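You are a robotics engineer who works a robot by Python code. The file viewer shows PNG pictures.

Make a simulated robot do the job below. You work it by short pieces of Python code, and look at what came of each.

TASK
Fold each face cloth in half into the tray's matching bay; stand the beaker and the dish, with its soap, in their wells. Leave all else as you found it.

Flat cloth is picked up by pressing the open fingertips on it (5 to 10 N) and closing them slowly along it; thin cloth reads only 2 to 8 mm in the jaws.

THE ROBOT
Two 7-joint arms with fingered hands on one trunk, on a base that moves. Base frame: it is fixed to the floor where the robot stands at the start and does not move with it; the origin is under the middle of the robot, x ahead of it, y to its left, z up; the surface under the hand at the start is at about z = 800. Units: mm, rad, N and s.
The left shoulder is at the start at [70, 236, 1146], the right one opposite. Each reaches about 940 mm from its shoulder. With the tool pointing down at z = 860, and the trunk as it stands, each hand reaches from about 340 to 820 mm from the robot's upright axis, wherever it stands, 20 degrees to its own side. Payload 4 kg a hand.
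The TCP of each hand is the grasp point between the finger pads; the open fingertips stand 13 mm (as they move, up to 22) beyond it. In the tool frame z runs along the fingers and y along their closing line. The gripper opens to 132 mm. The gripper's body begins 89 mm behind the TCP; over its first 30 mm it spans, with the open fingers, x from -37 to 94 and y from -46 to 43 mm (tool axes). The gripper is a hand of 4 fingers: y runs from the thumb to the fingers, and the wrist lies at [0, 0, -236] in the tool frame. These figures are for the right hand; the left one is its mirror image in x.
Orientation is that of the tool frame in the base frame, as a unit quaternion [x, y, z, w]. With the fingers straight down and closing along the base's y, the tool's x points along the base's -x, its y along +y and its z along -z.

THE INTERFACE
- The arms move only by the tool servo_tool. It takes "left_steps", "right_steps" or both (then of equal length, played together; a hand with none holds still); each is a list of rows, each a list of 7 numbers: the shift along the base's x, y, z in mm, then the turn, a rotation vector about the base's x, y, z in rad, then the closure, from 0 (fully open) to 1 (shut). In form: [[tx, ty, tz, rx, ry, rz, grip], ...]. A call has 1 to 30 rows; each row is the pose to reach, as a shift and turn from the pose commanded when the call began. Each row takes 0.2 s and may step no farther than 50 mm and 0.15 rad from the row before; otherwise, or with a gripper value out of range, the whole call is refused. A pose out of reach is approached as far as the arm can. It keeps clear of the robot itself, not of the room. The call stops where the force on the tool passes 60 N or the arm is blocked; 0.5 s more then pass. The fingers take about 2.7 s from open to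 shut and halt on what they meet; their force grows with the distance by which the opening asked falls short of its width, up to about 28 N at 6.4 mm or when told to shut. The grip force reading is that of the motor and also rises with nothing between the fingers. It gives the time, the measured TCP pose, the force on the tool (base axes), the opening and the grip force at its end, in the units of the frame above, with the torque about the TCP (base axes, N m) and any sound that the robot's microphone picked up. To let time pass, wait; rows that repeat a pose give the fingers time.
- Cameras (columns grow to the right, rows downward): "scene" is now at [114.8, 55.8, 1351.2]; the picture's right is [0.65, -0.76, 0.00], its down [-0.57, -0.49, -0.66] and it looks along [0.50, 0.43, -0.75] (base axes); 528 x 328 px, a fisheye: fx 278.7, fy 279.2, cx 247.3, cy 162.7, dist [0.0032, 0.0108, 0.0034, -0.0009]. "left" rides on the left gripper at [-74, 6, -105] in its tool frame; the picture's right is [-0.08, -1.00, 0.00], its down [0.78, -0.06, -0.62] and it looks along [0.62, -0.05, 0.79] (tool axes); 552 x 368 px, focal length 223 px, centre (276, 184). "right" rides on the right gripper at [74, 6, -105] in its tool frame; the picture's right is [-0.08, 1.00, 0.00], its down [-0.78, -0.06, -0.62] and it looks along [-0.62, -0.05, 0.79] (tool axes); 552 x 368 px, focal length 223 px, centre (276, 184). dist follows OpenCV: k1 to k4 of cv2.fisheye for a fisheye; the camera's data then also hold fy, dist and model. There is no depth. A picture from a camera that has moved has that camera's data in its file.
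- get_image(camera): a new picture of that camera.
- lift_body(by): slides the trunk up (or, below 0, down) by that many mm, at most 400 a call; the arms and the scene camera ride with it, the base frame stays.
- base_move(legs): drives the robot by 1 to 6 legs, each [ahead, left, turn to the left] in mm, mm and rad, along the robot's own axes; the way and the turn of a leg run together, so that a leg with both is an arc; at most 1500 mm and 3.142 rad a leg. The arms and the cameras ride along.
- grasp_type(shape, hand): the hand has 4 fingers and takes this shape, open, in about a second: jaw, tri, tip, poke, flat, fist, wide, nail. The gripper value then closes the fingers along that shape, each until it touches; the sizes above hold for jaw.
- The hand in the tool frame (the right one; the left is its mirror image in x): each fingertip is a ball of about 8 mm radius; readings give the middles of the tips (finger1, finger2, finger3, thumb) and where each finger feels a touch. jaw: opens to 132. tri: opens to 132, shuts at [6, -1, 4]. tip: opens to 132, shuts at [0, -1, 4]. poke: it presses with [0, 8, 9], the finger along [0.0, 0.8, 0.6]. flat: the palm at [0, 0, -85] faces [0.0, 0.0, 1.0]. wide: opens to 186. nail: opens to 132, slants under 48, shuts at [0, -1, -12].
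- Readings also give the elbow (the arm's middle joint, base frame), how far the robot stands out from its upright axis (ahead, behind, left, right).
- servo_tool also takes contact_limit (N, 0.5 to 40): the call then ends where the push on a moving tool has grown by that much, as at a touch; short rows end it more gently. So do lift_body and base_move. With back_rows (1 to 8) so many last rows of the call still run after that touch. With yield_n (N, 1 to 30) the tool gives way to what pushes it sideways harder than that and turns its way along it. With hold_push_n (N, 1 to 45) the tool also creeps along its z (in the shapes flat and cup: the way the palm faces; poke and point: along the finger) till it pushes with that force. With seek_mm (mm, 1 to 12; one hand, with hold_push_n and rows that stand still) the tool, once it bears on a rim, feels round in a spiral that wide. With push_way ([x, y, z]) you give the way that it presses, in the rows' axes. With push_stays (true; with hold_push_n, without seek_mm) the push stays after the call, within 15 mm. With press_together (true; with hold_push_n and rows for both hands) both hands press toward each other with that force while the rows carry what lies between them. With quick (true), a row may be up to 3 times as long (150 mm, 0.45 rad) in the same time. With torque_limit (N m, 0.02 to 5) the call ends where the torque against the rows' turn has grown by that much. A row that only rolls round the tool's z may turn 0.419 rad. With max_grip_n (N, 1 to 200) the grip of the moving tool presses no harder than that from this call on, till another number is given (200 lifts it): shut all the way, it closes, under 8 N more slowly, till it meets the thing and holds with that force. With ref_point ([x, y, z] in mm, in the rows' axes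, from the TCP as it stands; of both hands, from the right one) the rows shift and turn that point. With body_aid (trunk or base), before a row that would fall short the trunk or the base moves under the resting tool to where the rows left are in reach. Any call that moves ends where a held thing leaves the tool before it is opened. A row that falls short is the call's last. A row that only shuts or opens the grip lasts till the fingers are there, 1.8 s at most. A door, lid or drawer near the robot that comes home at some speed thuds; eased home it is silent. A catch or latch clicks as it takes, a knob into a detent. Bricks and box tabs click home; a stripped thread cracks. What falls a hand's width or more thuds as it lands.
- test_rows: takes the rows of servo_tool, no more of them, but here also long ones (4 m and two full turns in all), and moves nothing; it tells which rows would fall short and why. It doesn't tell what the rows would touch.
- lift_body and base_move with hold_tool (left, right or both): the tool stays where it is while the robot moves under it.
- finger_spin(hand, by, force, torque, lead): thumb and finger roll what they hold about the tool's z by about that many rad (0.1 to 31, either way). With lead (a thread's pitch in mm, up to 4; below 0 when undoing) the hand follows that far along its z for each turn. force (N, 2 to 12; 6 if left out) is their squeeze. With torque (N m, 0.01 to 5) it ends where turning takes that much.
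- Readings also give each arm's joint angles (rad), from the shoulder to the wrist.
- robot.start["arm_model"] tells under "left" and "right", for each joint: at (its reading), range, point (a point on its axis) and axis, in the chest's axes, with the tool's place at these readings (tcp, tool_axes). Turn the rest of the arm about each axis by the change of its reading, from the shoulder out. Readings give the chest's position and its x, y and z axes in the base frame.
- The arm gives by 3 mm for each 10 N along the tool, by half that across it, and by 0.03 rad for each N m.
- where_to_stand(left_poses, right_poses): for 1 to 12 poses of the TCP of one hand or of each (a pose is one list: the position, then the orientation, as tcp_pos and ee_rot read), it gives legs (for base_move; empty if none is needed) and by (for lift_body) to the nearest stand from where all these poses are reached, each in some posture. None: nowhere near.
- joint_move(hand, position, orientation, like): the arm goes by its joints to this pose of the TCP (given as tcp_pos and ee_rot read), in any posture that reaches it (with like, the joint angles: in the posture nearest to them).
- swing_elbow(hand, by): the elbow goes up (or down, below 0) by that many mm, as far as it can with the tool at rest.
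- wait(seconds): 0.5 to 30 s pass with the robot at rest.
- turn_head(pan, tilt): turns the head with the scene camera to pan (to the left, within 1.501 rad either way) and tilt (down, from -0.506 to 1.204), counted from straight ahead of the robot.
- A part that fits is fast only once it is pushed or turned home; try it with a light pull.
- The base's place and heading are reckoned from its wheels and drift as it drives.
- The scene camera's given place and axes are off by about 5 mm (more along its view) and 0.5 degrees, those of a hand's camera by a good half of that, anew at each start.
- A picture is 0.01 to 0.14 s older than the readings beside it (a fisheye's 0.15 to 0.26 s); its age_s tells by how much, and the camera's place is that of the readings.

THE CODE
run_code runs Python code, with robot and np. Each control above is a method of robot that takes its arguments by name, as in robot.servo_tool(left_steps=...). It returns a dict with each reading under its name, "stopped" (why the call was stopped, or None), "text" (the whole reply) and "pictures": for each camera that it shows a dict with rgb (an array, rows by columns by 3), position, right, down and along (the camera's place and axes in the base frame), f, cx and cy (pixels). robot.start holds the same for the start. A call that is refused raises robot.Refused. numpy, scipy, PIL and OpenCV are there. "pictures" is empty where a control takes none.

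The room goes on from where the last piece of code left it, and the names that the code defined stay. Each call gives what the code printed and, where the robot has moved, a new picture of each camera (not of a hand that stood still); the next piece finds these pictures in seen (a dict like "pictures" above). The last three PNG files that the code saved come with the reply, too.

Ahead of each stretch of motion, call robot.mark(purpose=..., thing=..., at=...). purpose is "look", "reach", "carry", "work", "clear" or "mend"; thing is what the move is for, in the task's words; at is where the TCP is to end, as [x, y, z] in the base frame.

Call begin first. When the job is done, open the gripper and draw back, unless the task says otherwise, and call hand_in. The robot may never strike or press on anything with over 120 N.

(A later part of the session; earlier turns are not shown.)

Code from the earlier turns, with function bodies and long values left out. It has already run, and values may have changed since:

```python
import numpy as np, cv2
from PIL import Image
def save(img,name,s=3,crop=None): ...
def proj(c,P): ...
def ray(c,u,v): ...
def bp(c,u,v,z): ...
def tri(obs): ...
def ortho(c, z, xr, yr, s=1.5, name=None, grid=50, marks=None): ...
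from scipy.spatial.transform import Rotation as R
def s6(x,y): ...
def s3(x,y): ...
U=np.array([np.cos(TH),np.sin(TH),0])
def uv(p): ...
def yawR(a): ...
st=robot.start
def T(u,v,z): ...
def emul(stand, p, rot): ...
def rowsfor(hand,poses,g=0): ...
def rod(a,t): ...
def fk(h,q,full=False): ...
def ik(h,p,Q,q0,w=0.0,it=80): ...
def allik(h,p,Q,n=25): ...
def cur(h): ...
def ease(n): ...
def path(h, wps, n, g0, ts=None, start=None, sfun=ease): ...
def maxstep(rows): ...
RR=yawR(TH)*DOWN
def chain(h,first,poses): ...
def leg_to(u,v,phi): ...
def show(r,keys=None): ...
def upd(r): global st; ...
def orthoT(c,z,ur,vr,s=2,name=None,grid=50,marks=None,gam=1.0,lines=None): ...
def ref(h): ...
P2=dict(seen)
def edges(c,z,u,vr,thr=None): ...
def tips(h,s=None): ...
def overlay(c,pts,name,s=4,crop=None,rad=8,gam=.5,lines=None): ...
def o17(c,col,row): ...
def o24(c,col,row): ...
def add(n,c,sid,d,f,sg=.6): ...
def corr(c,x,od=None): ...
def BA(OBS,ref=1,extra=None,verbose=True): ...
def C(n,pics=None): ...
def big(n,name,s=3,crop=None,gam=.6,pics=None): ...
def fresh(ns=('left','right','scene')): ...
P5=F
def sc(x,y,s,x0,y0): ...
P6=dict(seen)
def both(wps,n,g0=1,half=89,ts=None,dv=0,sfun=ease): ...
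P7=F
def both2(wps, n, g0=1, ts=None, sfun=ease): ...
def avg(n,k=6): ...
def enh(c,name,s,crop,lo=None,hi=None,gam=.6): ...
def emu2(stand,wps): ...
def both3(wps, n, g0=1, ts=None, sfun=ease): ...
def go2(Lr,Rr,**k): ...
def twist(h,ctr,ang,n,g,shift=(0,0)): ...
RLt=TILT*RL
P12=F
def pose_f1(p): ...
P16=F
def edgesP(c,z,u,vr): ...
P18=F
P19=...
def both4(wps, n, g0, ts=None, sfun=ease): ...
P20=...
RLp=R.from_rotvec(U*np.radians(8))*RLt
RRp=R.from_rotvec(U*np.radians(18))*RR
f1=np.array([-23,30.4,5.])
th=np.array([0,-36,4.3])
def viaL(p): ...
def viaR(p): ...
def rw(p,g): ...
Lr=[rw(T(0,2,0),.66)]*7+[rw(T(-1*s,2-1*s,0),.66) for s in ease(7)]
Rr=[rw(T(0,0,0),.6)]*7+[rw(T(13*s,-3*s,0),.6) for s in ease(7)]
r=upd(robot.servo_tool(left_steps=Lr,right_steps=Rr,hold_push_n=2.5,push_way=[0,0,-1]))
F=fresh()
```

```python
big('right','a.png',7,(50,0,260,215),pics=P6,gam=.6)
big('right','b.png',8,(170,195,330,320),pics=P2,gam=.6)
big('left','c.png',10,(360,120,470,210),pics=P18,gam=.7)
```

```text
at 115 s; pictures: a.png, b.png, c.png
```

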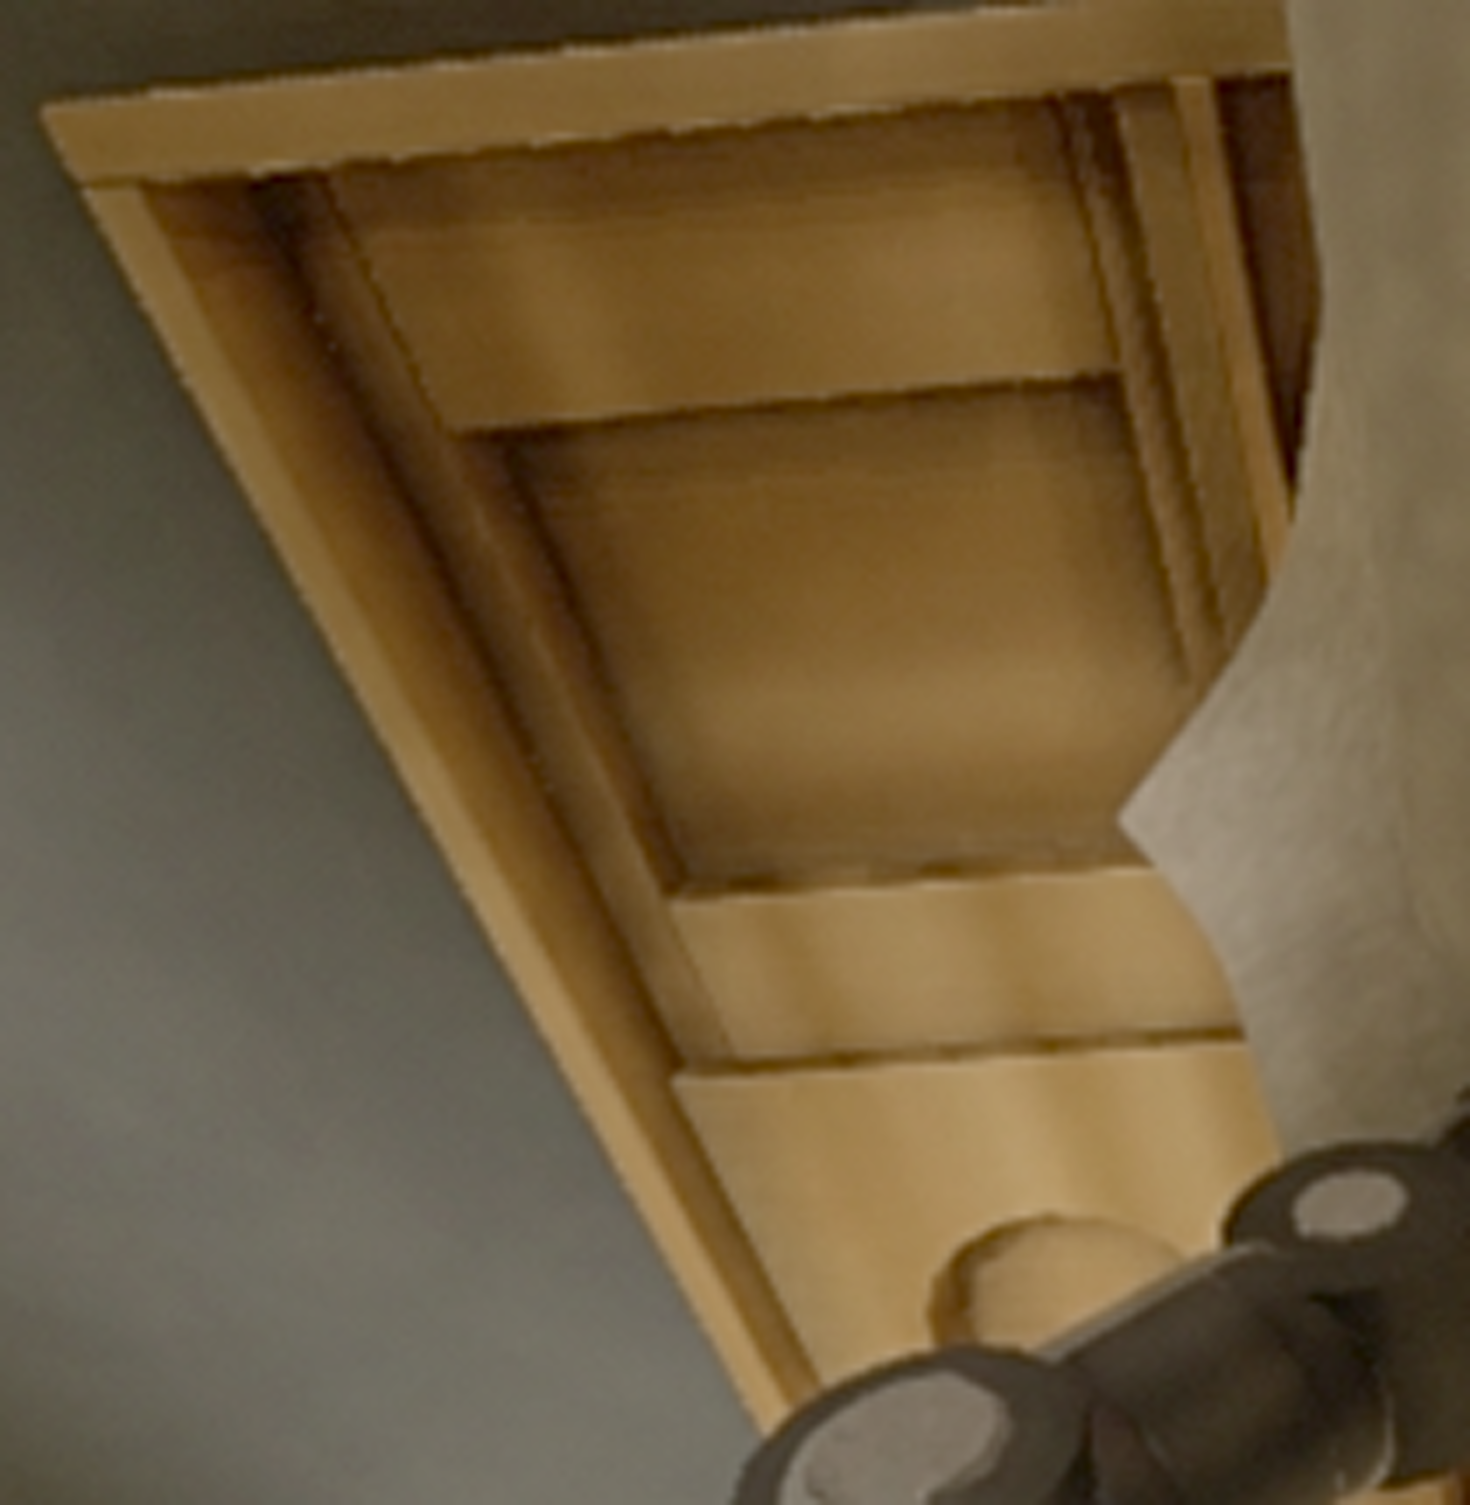

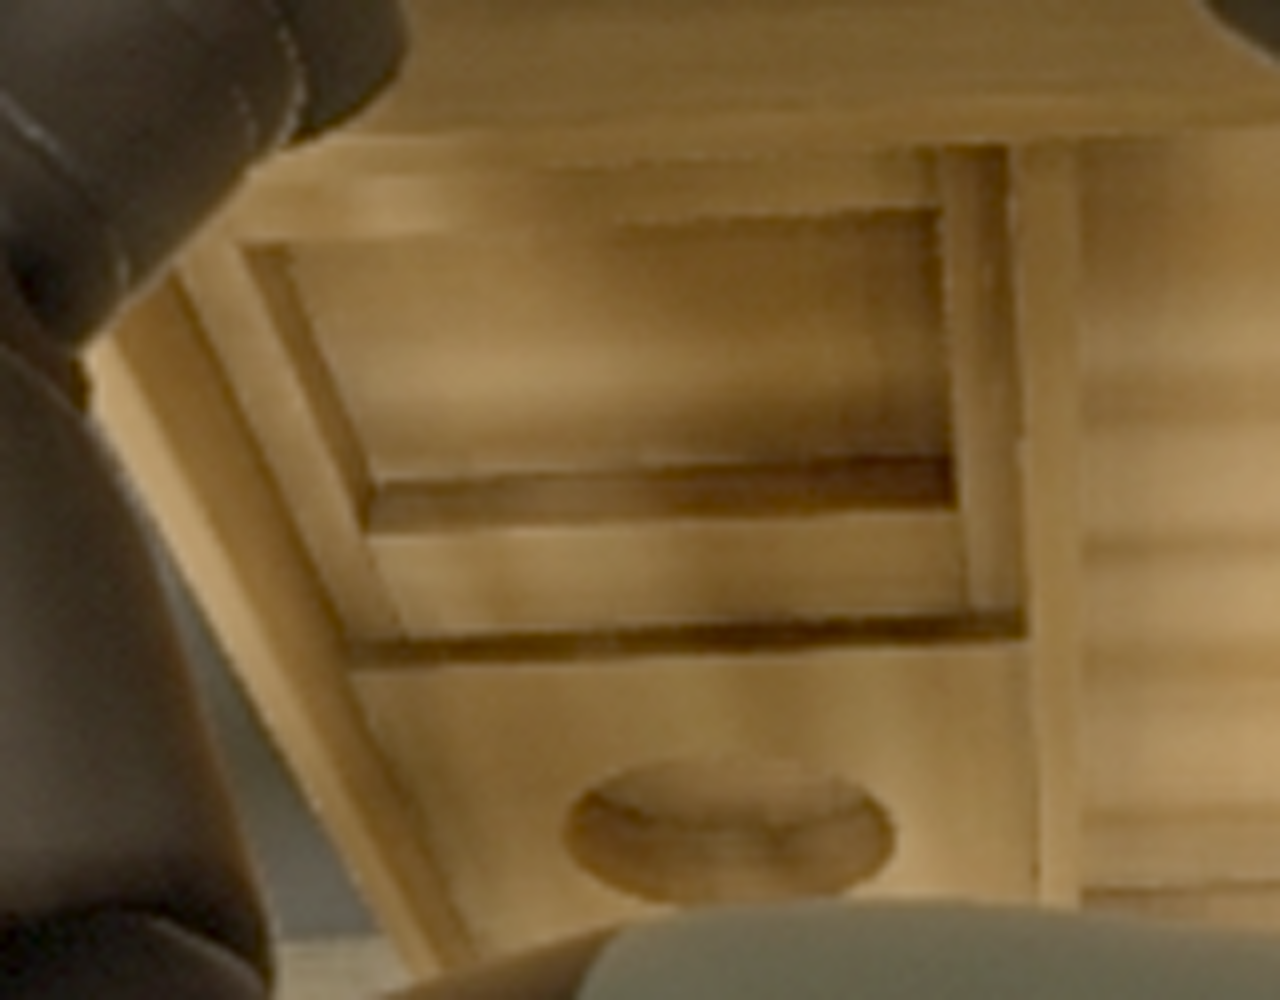

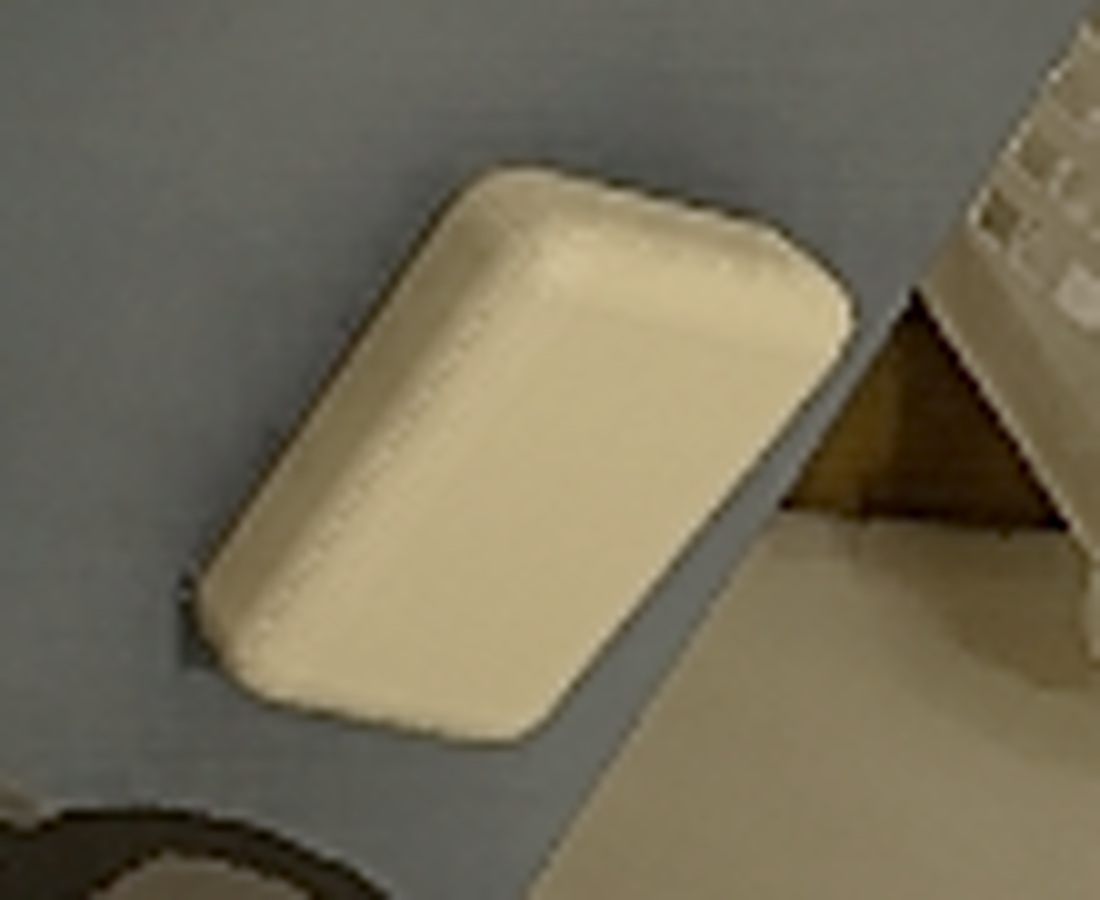

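```python
P23=fresh()
print(st.keys())
for h in ('left','right'):
    print(h, ref(h), tips(h))
big('scene','s.png',3,None,0.8,P23)
```

```text
dict_keys(['stopped', 'text', 'time_s', 'left_tcp_pos', 'left_ee_rot', 'left_contact_force', 'left_moment', 'left_grip_width', 'left_grasp_force', 'left_shape', 'left_fingertips', 'left_joint angles', 'left_elbow', 'right_tcp_pos', 'right_ee_rot', 'right_contact_force', 'right_moment', 'right_grip_width', 'right_grasp_force', 'right_shape', 'right_fingertips', 'right_joint angles', 'right_elbow', 'trunk travel left (down, up)', 'robot x, y, heading', 'stands out', 'chest position', 'chest axes', 'head pan, tilt', 'pictures', 'arm_model', "right joints allow a turn about the tool's z of", "left joints allow a turn about the tool's z of", 'left_mean force', 'right_mean force', 'right_touch'])
left [838.6 284.7 838.1] [[702.12 496.47 819.43]
 [721.38 501.19 829.65]
 [741.16 506.59 840.07]
 [702.48 559.92 839.05]]
right [1021.1  297.4  834.9] [[848.57 622.87 841.17]
 [870.85 629.67 839.93]
 [891.53 636.28 840.36]
 [890.04 564.72 821.52]]
at 115 s; pictures: s.png
```

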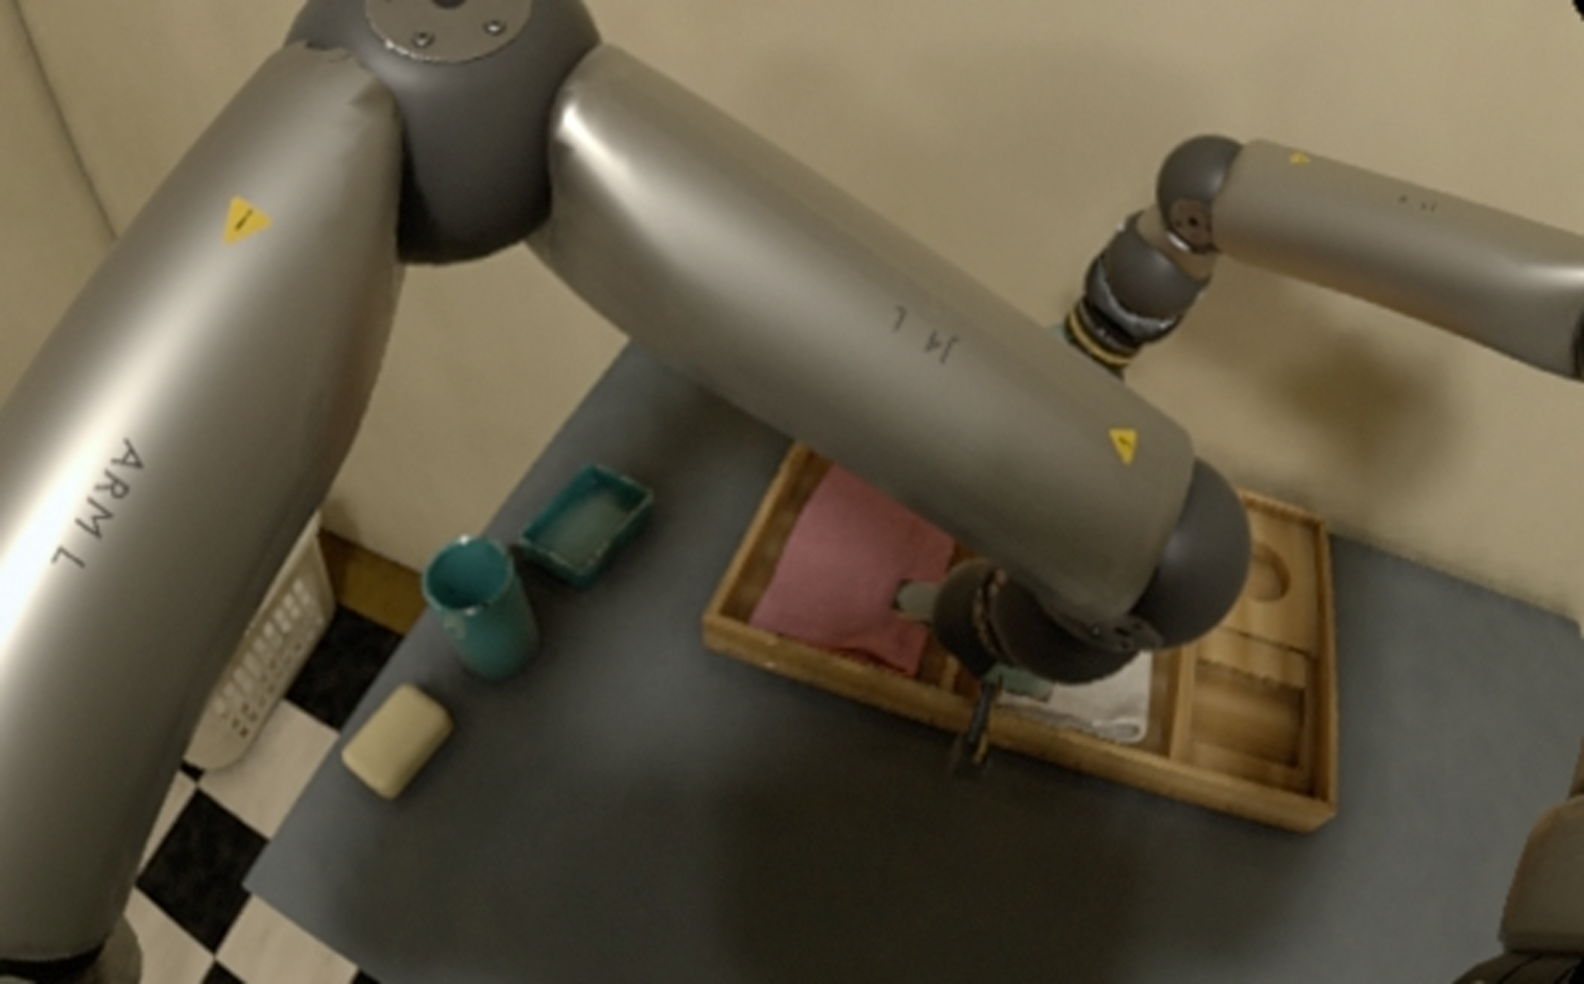

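```python
cr=C('right',P19); cl=C('left',P20)
A=[(570,100),(1060,165),(560,875),(160,838)]; B=[(695,135),(1120,268),(528,935),(155,880)]
for a,b in zip(A,B):
    p,e=tri([(cr,*sc(*a,7,405,5)),(cl,*sc(*b,7,380,50))]); print(uv(p),e)
for nm,P in (('P19',P19),('P23',P23),('P18',P18),('P16',P16)):
    for cam in ('scene','left','right'):
        if cam in P:
            c=C(cam,P); print(nm,cam,uv(c['position']),[np.round(proj(c,T(*q))) for q in ((719,622,850),(848,613,820),(610,645,815),(995,49,825),(851,49,820))])
big('scene','s.png',8,(100,140,230,280),0.7,P23)
big('left','l.png',3,None,0.7,P23)
big('right','r.png',3,None,0.7,P23)
```

```text
[784.7 573.3 828.5] [array([-0.2,  0.3]), array([ 0.2, -0.3])]
[796.1 642.3 825.7] [array([-0.2,  0.2]), array([ 0.2, -0.2])]
[893.7 626.6 826.5] [array([-0.2,  0.2]), array([ 0.2, -0.1])]
[882.7 558.2 825.7] [array([ 0.3, -0.2]), array([-0.4,  0.2])]
P19 scene [ 494.6  322.5 1347.6] [array([160., 202.]), array([193., 170.]), array([131., 245.]), array([418., 189.]), array([417., 237.])]
P19 left [ 589.9  383.4 1069.2] [array([468., 169.]), array([403., 224.]), array([531.,  62.]), array([ 83., 262.]), array([ 43., 205.])]
P19 right [ 765.9  390.1 1075.8] [array([ 647., -118.]), array([488.,  88.]), array([ 837., -490.]), array([ 73., 210.]), array([  1., 122.])]
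P23 scene [ 494.4  321.1 1346.7] [array([159., 202.]), array([193., 169.]), array([130., 245.]), array([418., 188.]), array([416., 237.])]
P23 left [725.9 269.8 893.7] [array([1942., -121.]), array([692., 138.]), array([nan, nan]), array([ 59., 241.]), array([-152.,  182.])]
P23 right [947.1 268.9 941.6] [array([nan, nan]), array([ 920., -351.]), array([nan, nan]), array([-417.,  262.]), array([nan, nan])]
P18 scene [ 354.1  385.4 1347.7] [array([211., 165.]), array([236., 139.]), array([183., 206.]), array([432., 157.]), array([435., 196.])]
P18 left [ 449.6  444.4 1069.3] [array([377., 240.]), array([345., 268.]), array([412., 170.]), array([ 86., 296.]), array([ 54., 257.])]
P18 right [ 626.9  449.3 1078.6] [array([453., 108.]), array([399., 188.]), array([509., -38.]), array([ 92., 262.]), array([ 42., 209.])]
P16 scene [ 353.2  386.5 1347.2] [array([211., 165.]), array([236., 139.]), array([184., 206.]), array([433., 157.]), array([436., 196.])]
P16 left [ 451.   454.3 1031.8] [array([384., 259.]), array([348., 285.]), array([423., 184.]), array([ 75., 312.]), array([ 37., 274.])]
P16 right [ 623.4  444.6 1041.6] [array([480., 122.]), array([412., 204.]), array([552., -45.]), array([ 82., 282.]), array([ 24., 229.])]
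at 115 s; pictures: s.png, l.png, r.png
```

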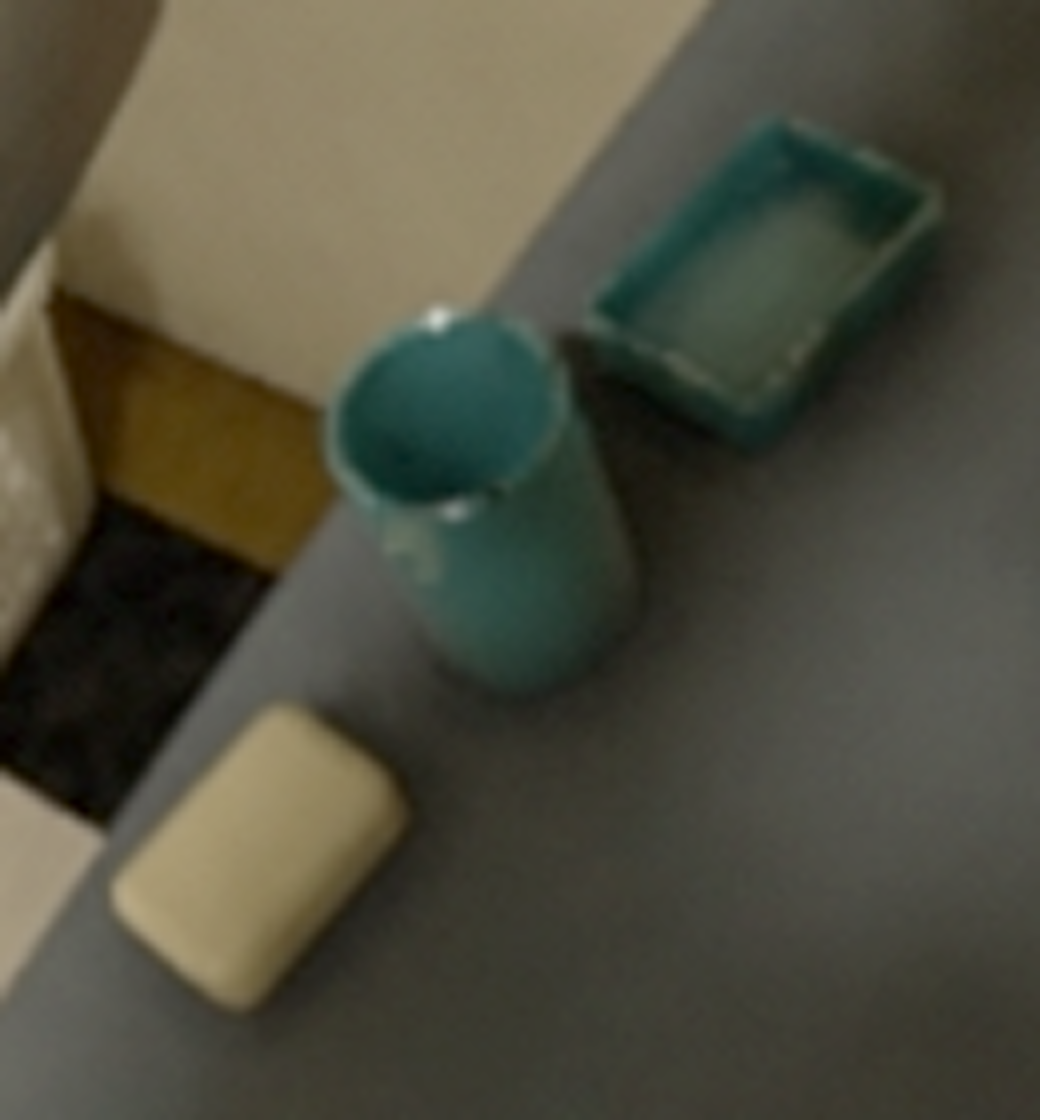

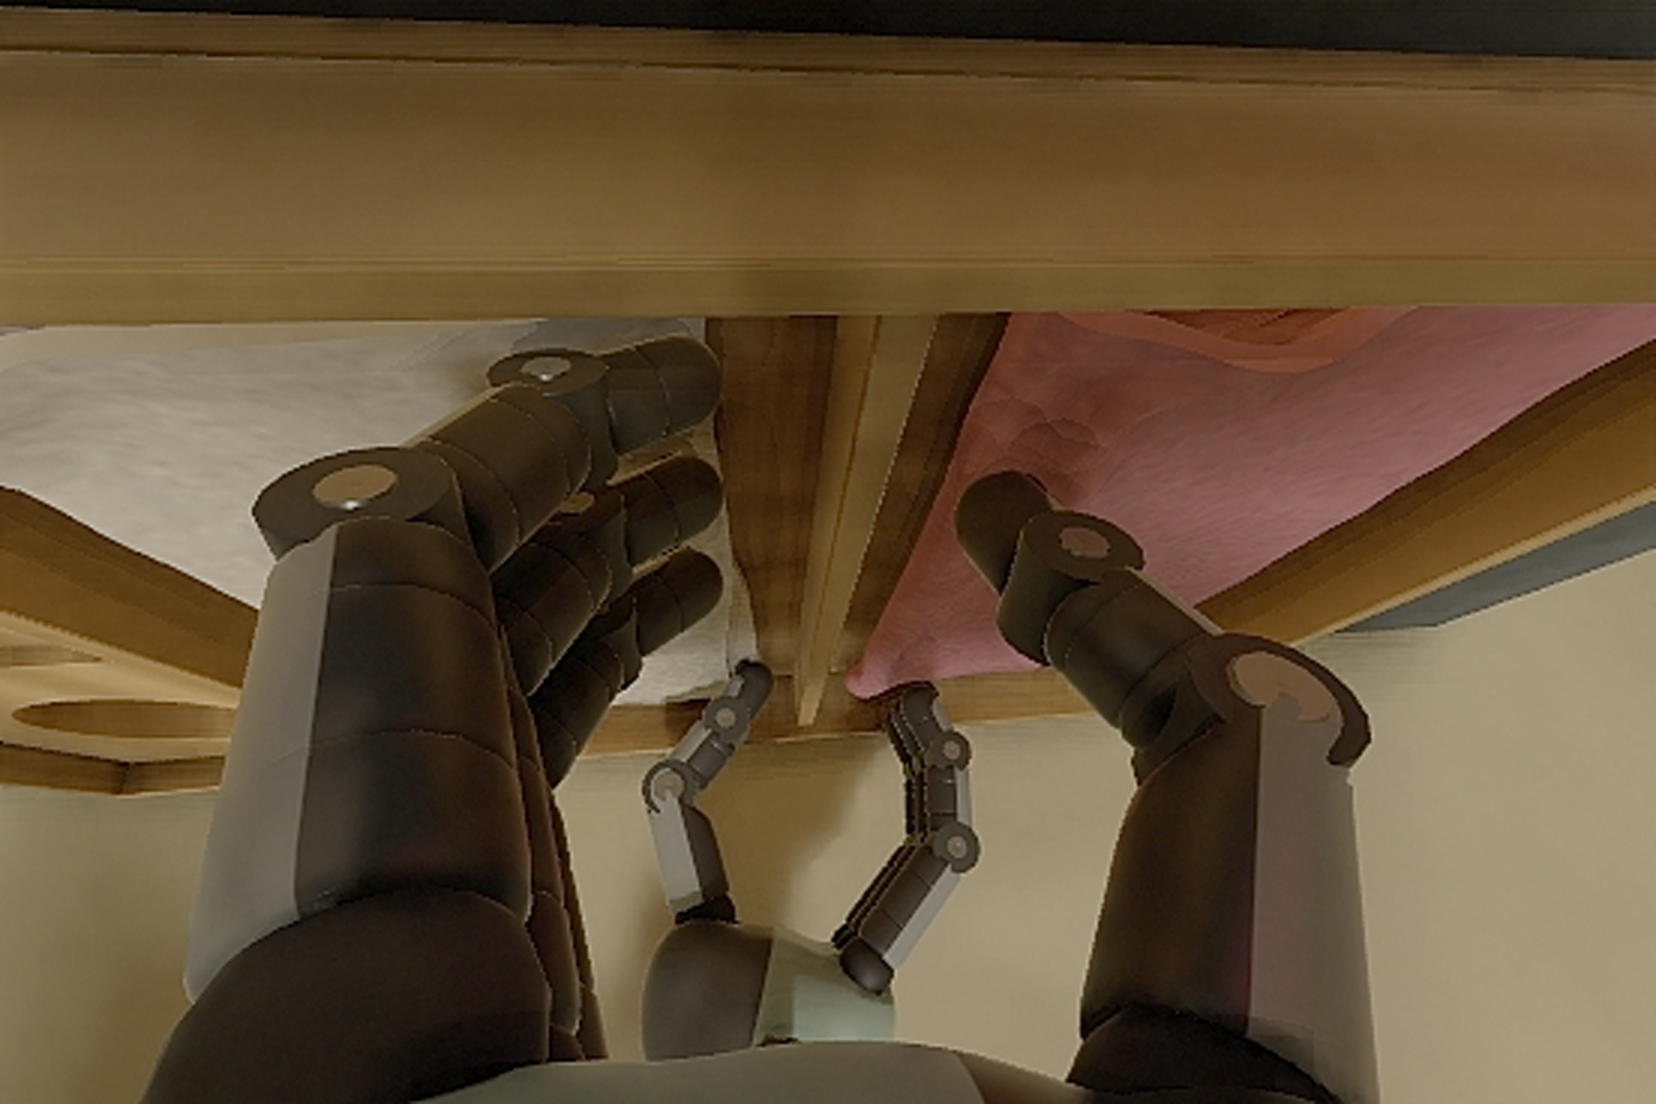

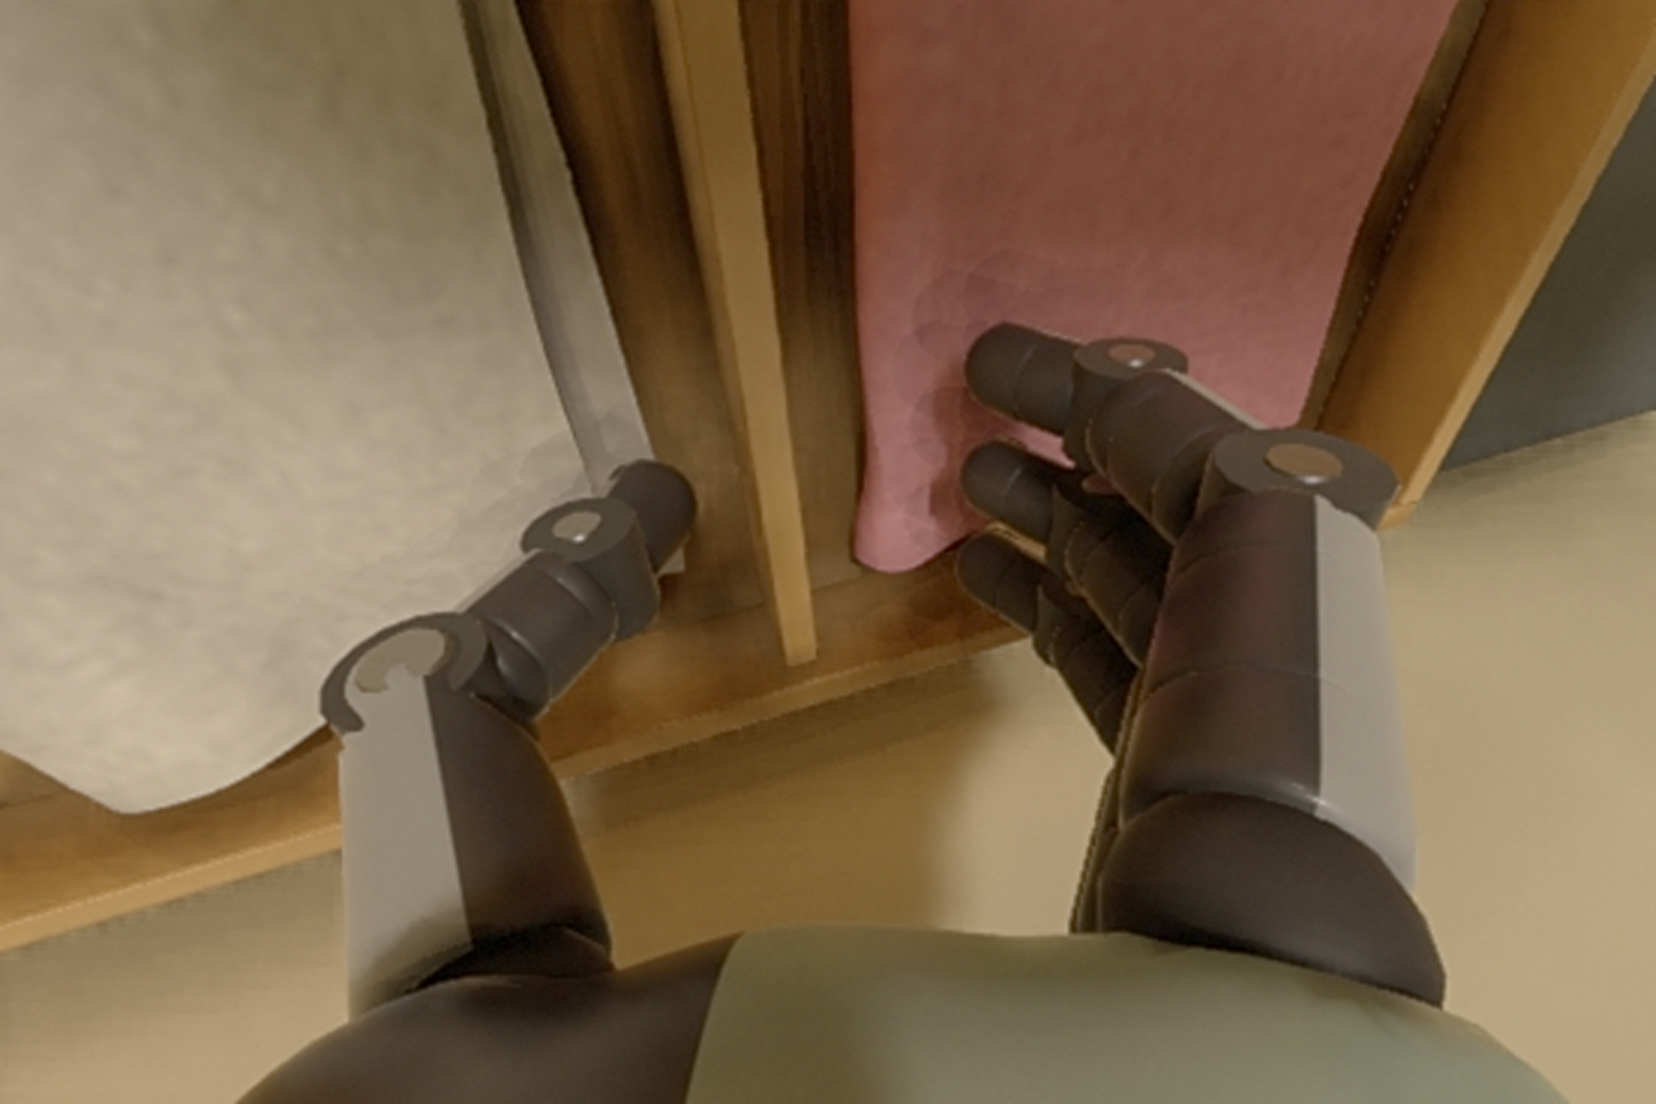

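```python
def circ(u,v,z,r,n=48):
    t=np.linspace(0,2*np.pi,n)
    return np.array([T(u+r*np.cos(a),v+r*np.sin(a),z) for a in t])
def rect(u,v,z,L,W,a):
    a=np.radians(a); e=np.array([np.cos(a),np.sin(a)]); f=np.array([-e[1],e[0]])
    c=[np.array([u,v])+i*L/2*e+j*W/2*f for i,j in ((-1,-1),(-1,1),(1,1),(1,-1),(-1,-1))]
    out=[]
    for p,q in zip(c[:-1],c[1:]):
        for t in np.linspace(0,1,8): out.append(T(*(p+(q-p)*t),z))
    return np.array(out)
def panel(views,lines,name,half=45,s=6,gam=.6,cols=3,ctr=None):
    ims=[]
    allp=np.vstack(lines) if ctr is None else np.array([ctr])
    for c in views:
        q=proj(c,allp.mean(0)); x0=int(round(q[0]-half)); y0=int(round(q[1]-half))
        img=(255*(c['rgb']/255.)**gam).astype(np.uint8)
        pad=cv2.copyMakeBorder(img,300,300,300,300,cv2.BORDER_CONSTANT)
        cr=pad[y0+300:y0+300+2*half,x0+300:x0+300+2*half]
        im=cv2.resize(np.ascontiguousarray(cr),None,fx=s,fy=s,interpolation=cv2.INTER_CUBIC)
        for ln in lines:
            qq=(proj(c,np.array(ln))-[x0,y0]+.5)*s-.5
            if np.isfinite(qq).all(): cv2.polylines(im,[(qq*16).round().astype(np.int32)],False,(255,0,255),1,cv2.LINE_AA,4)
        ims.append(im)
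    while len(ims)%cols: ims.append(np.zeros_like(ims[0]))
    Image.fromarray(np.vstack([np.hstack(ims[i:i+cols]) for i in range(0,len(ims),cols)])).save(name)
views=[C('scene',P23),C('left',P19),C('left',P18),C('right',P18),C('right',P16),C('left',P20)]
bu,bv,bh,br=712,610,100,31
panel(views,[circ(bu,bv,803,br),circ(bu,bv,803+bh,br)],'b.png',half=50,s=6)
```

```text
at 115 s; pictures: b.png
```

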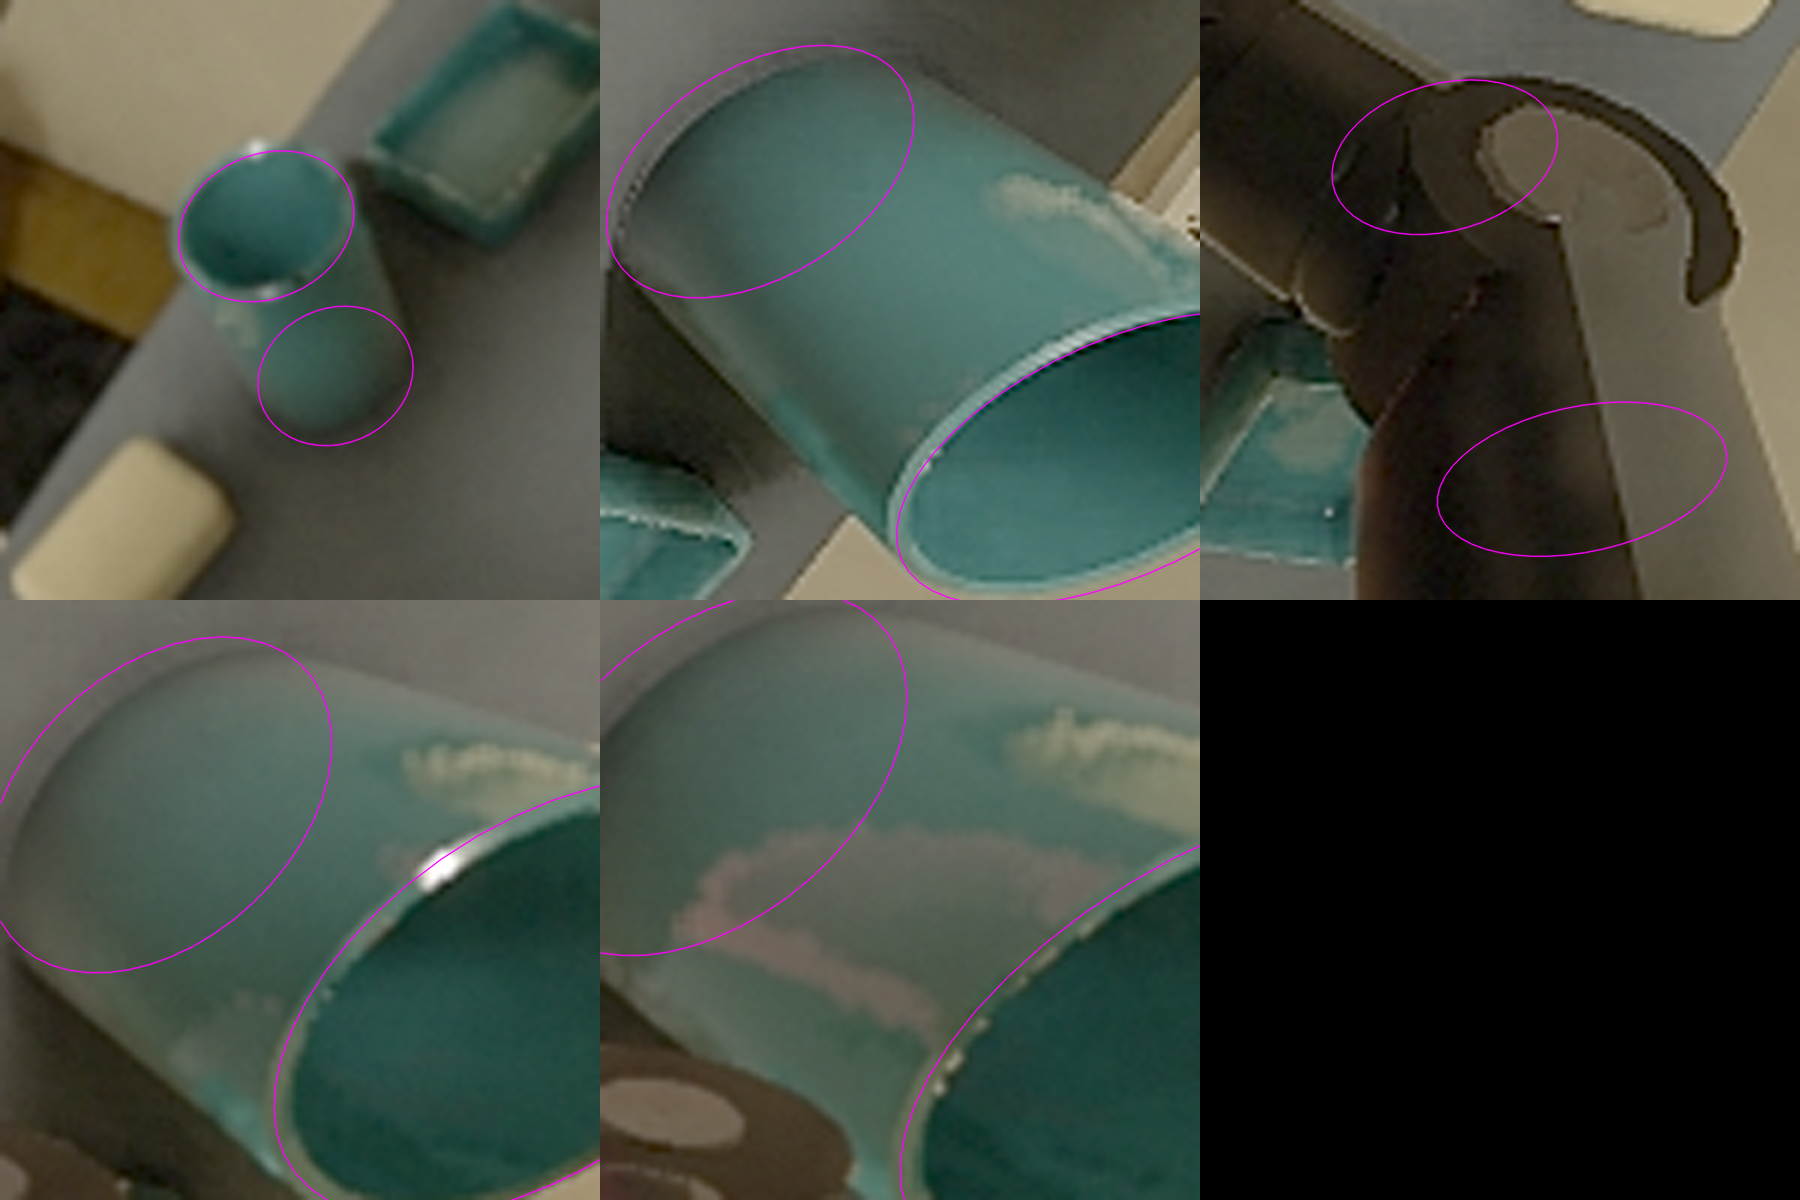

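```python
views=[C('left',P19),C('right',P18),C('right',P16),C('scene',P23)]
bu,bv,bh,br=713,613,97,30.5
panel(views,[circ(bu,bv,803,br),circ(bu,bv,803+bh,br)],'b.png',half=90,s=5,cols=2)
```

```text
at 115 s; pictures: b.png
```

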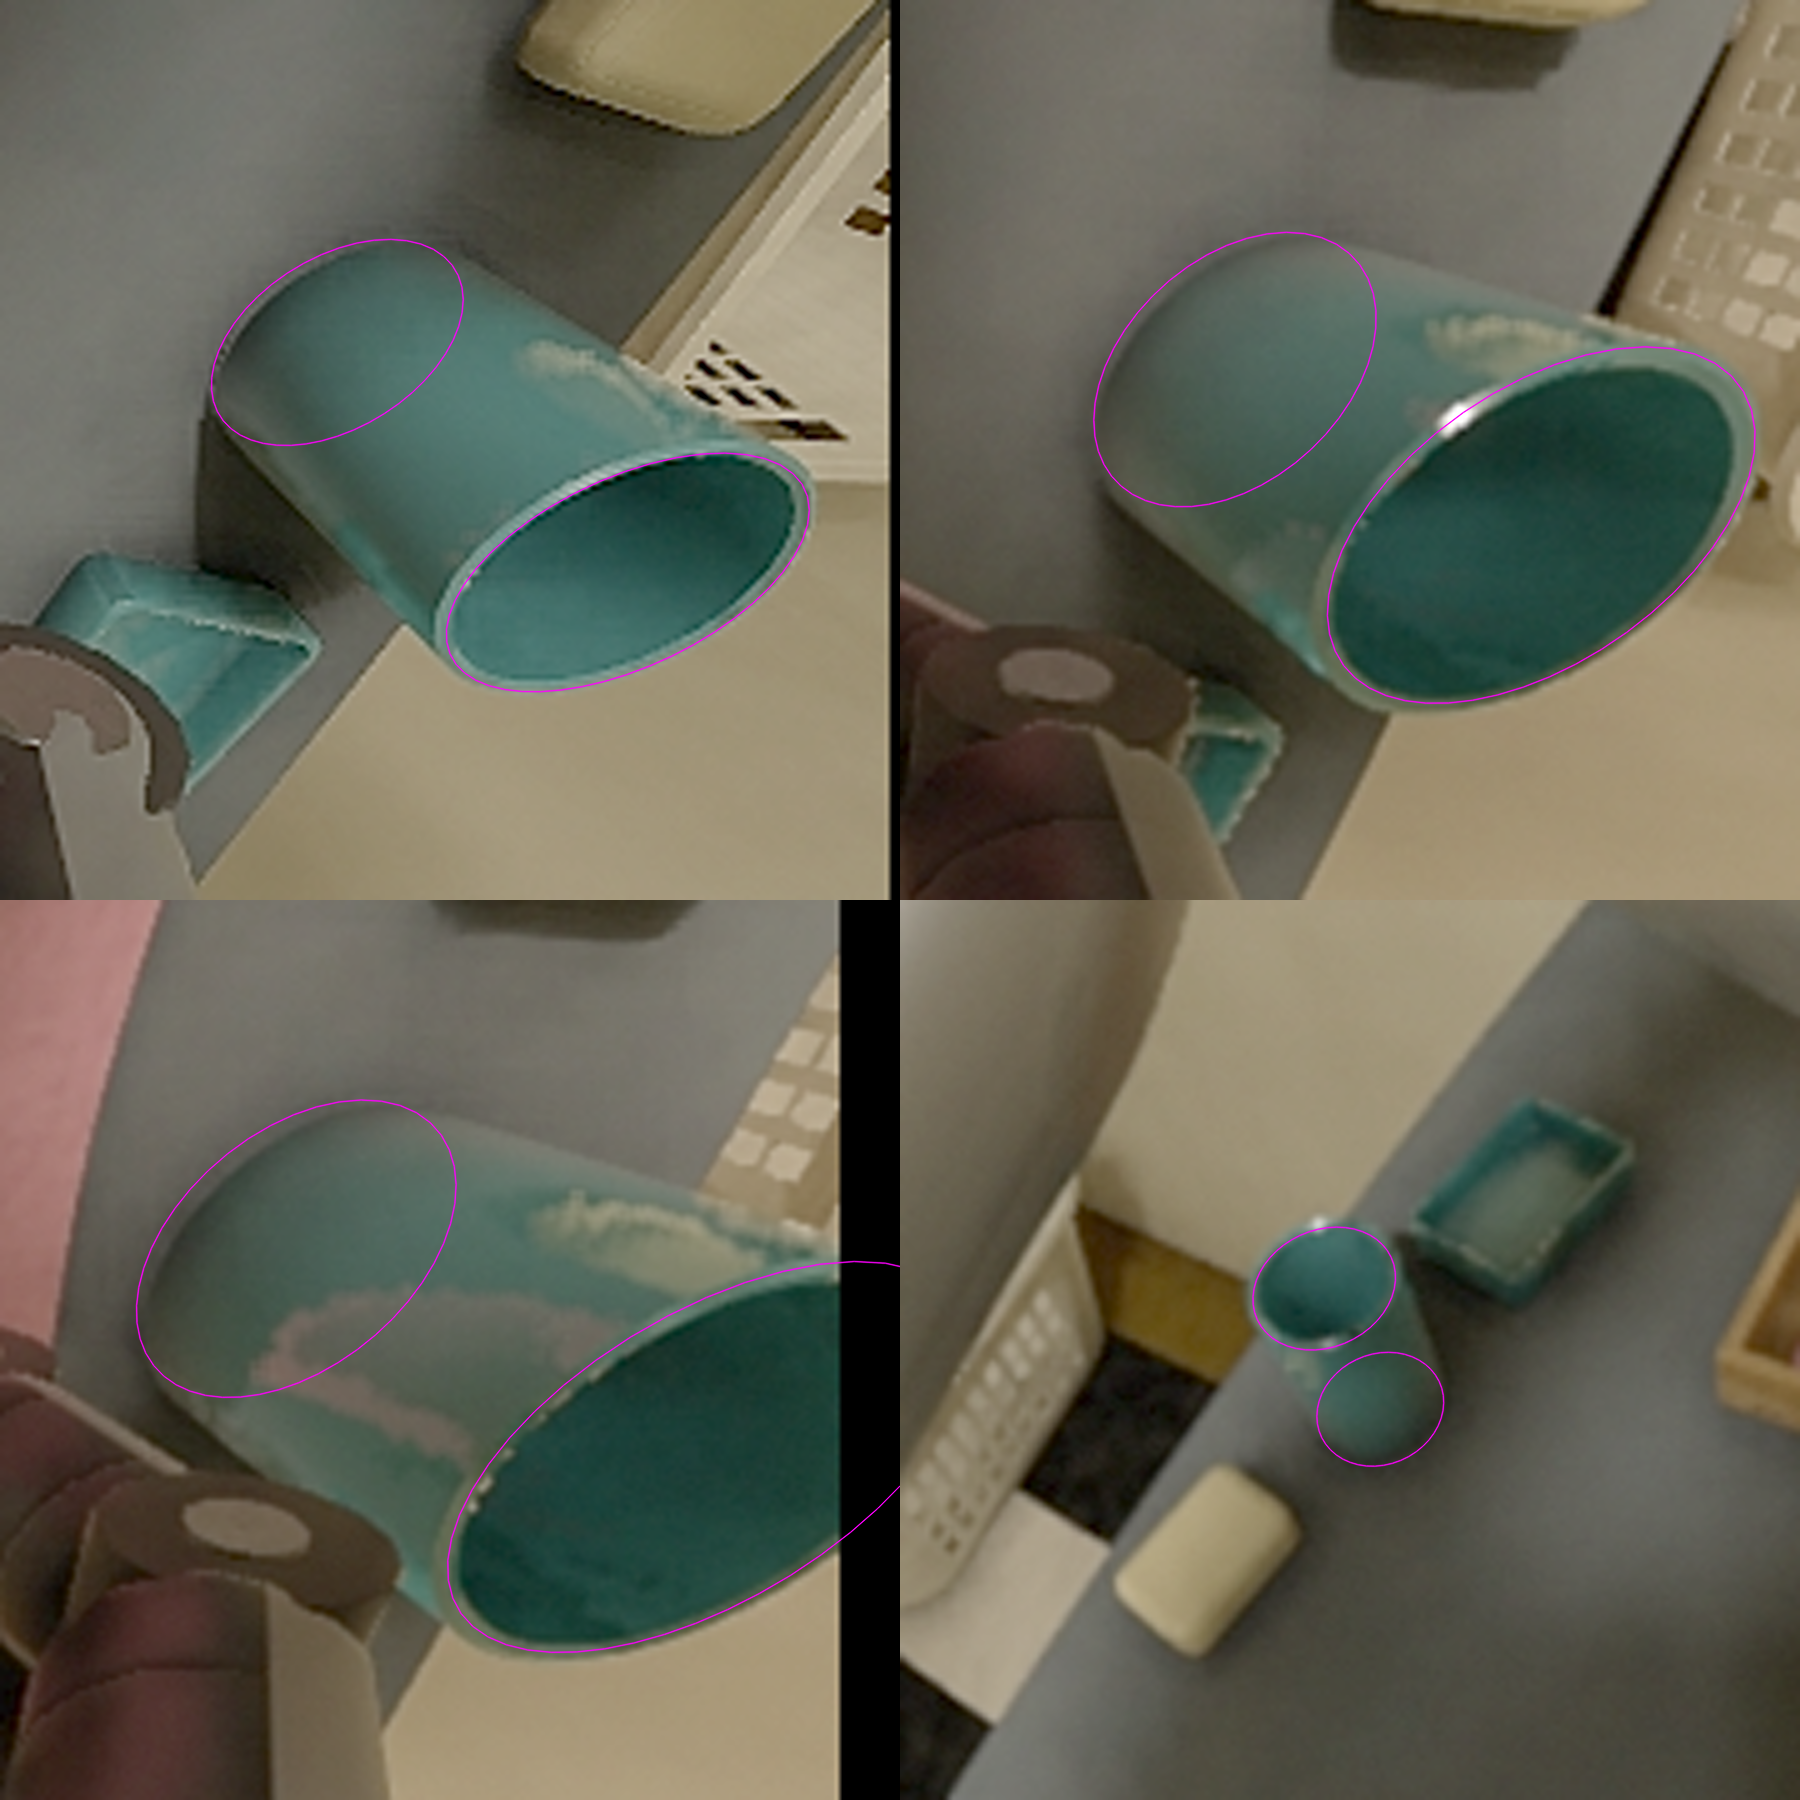

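```python
views=[C('left',P18),C('left',P16),C('scene',P23),C('left',P19)]
panel(views,[rect(607,636,815,75,50,-8)],'a.png',half=50,s=8,cols=2)
views=[C('right',P2),C('right',P5),C('right',P6),C('right',P7),C('right',P12),C('left',P23)]
panel(views,[circ(995,49,825,34)],'b.png',half=50,s=6,cols=3)
views=[C('right',P2),C('right',P5),C('right',P6),C('right',P7),C('scene',P23),C('left',P19)]
panel(views,[rect(851,49,820,102,72,90)],'c.png',half=75,s=4,cols=3)
```

```text
Traceback (most recent call last):
  File "code58", line 6, in <module>
    panel(views,[rect(851,49,820,102,72,90)],'c.png',half=75,s=4,cols=3)
    ~~~~~^^^^^^^^^^^^^^^^^^^^^^^^^^^^^^^^^^^^^^^^^^^^^^^^^^^^^^^^^^^^^^^
  File "code56", line 19, in panel
    im=cv2.resize(np.ascontiguousarray(cr),None,fx=s,fy=s,interpolation=cv2.INTER_CUBIC)
cv2.error: OpenCV(4.12.0) /io/opencv/modules/imgproc/src/resize.cpp:4208: error: (-215:Assertion failed) !ssize.empty() in function 'resize'
at 115 s; pictures: a.png, b.png
```

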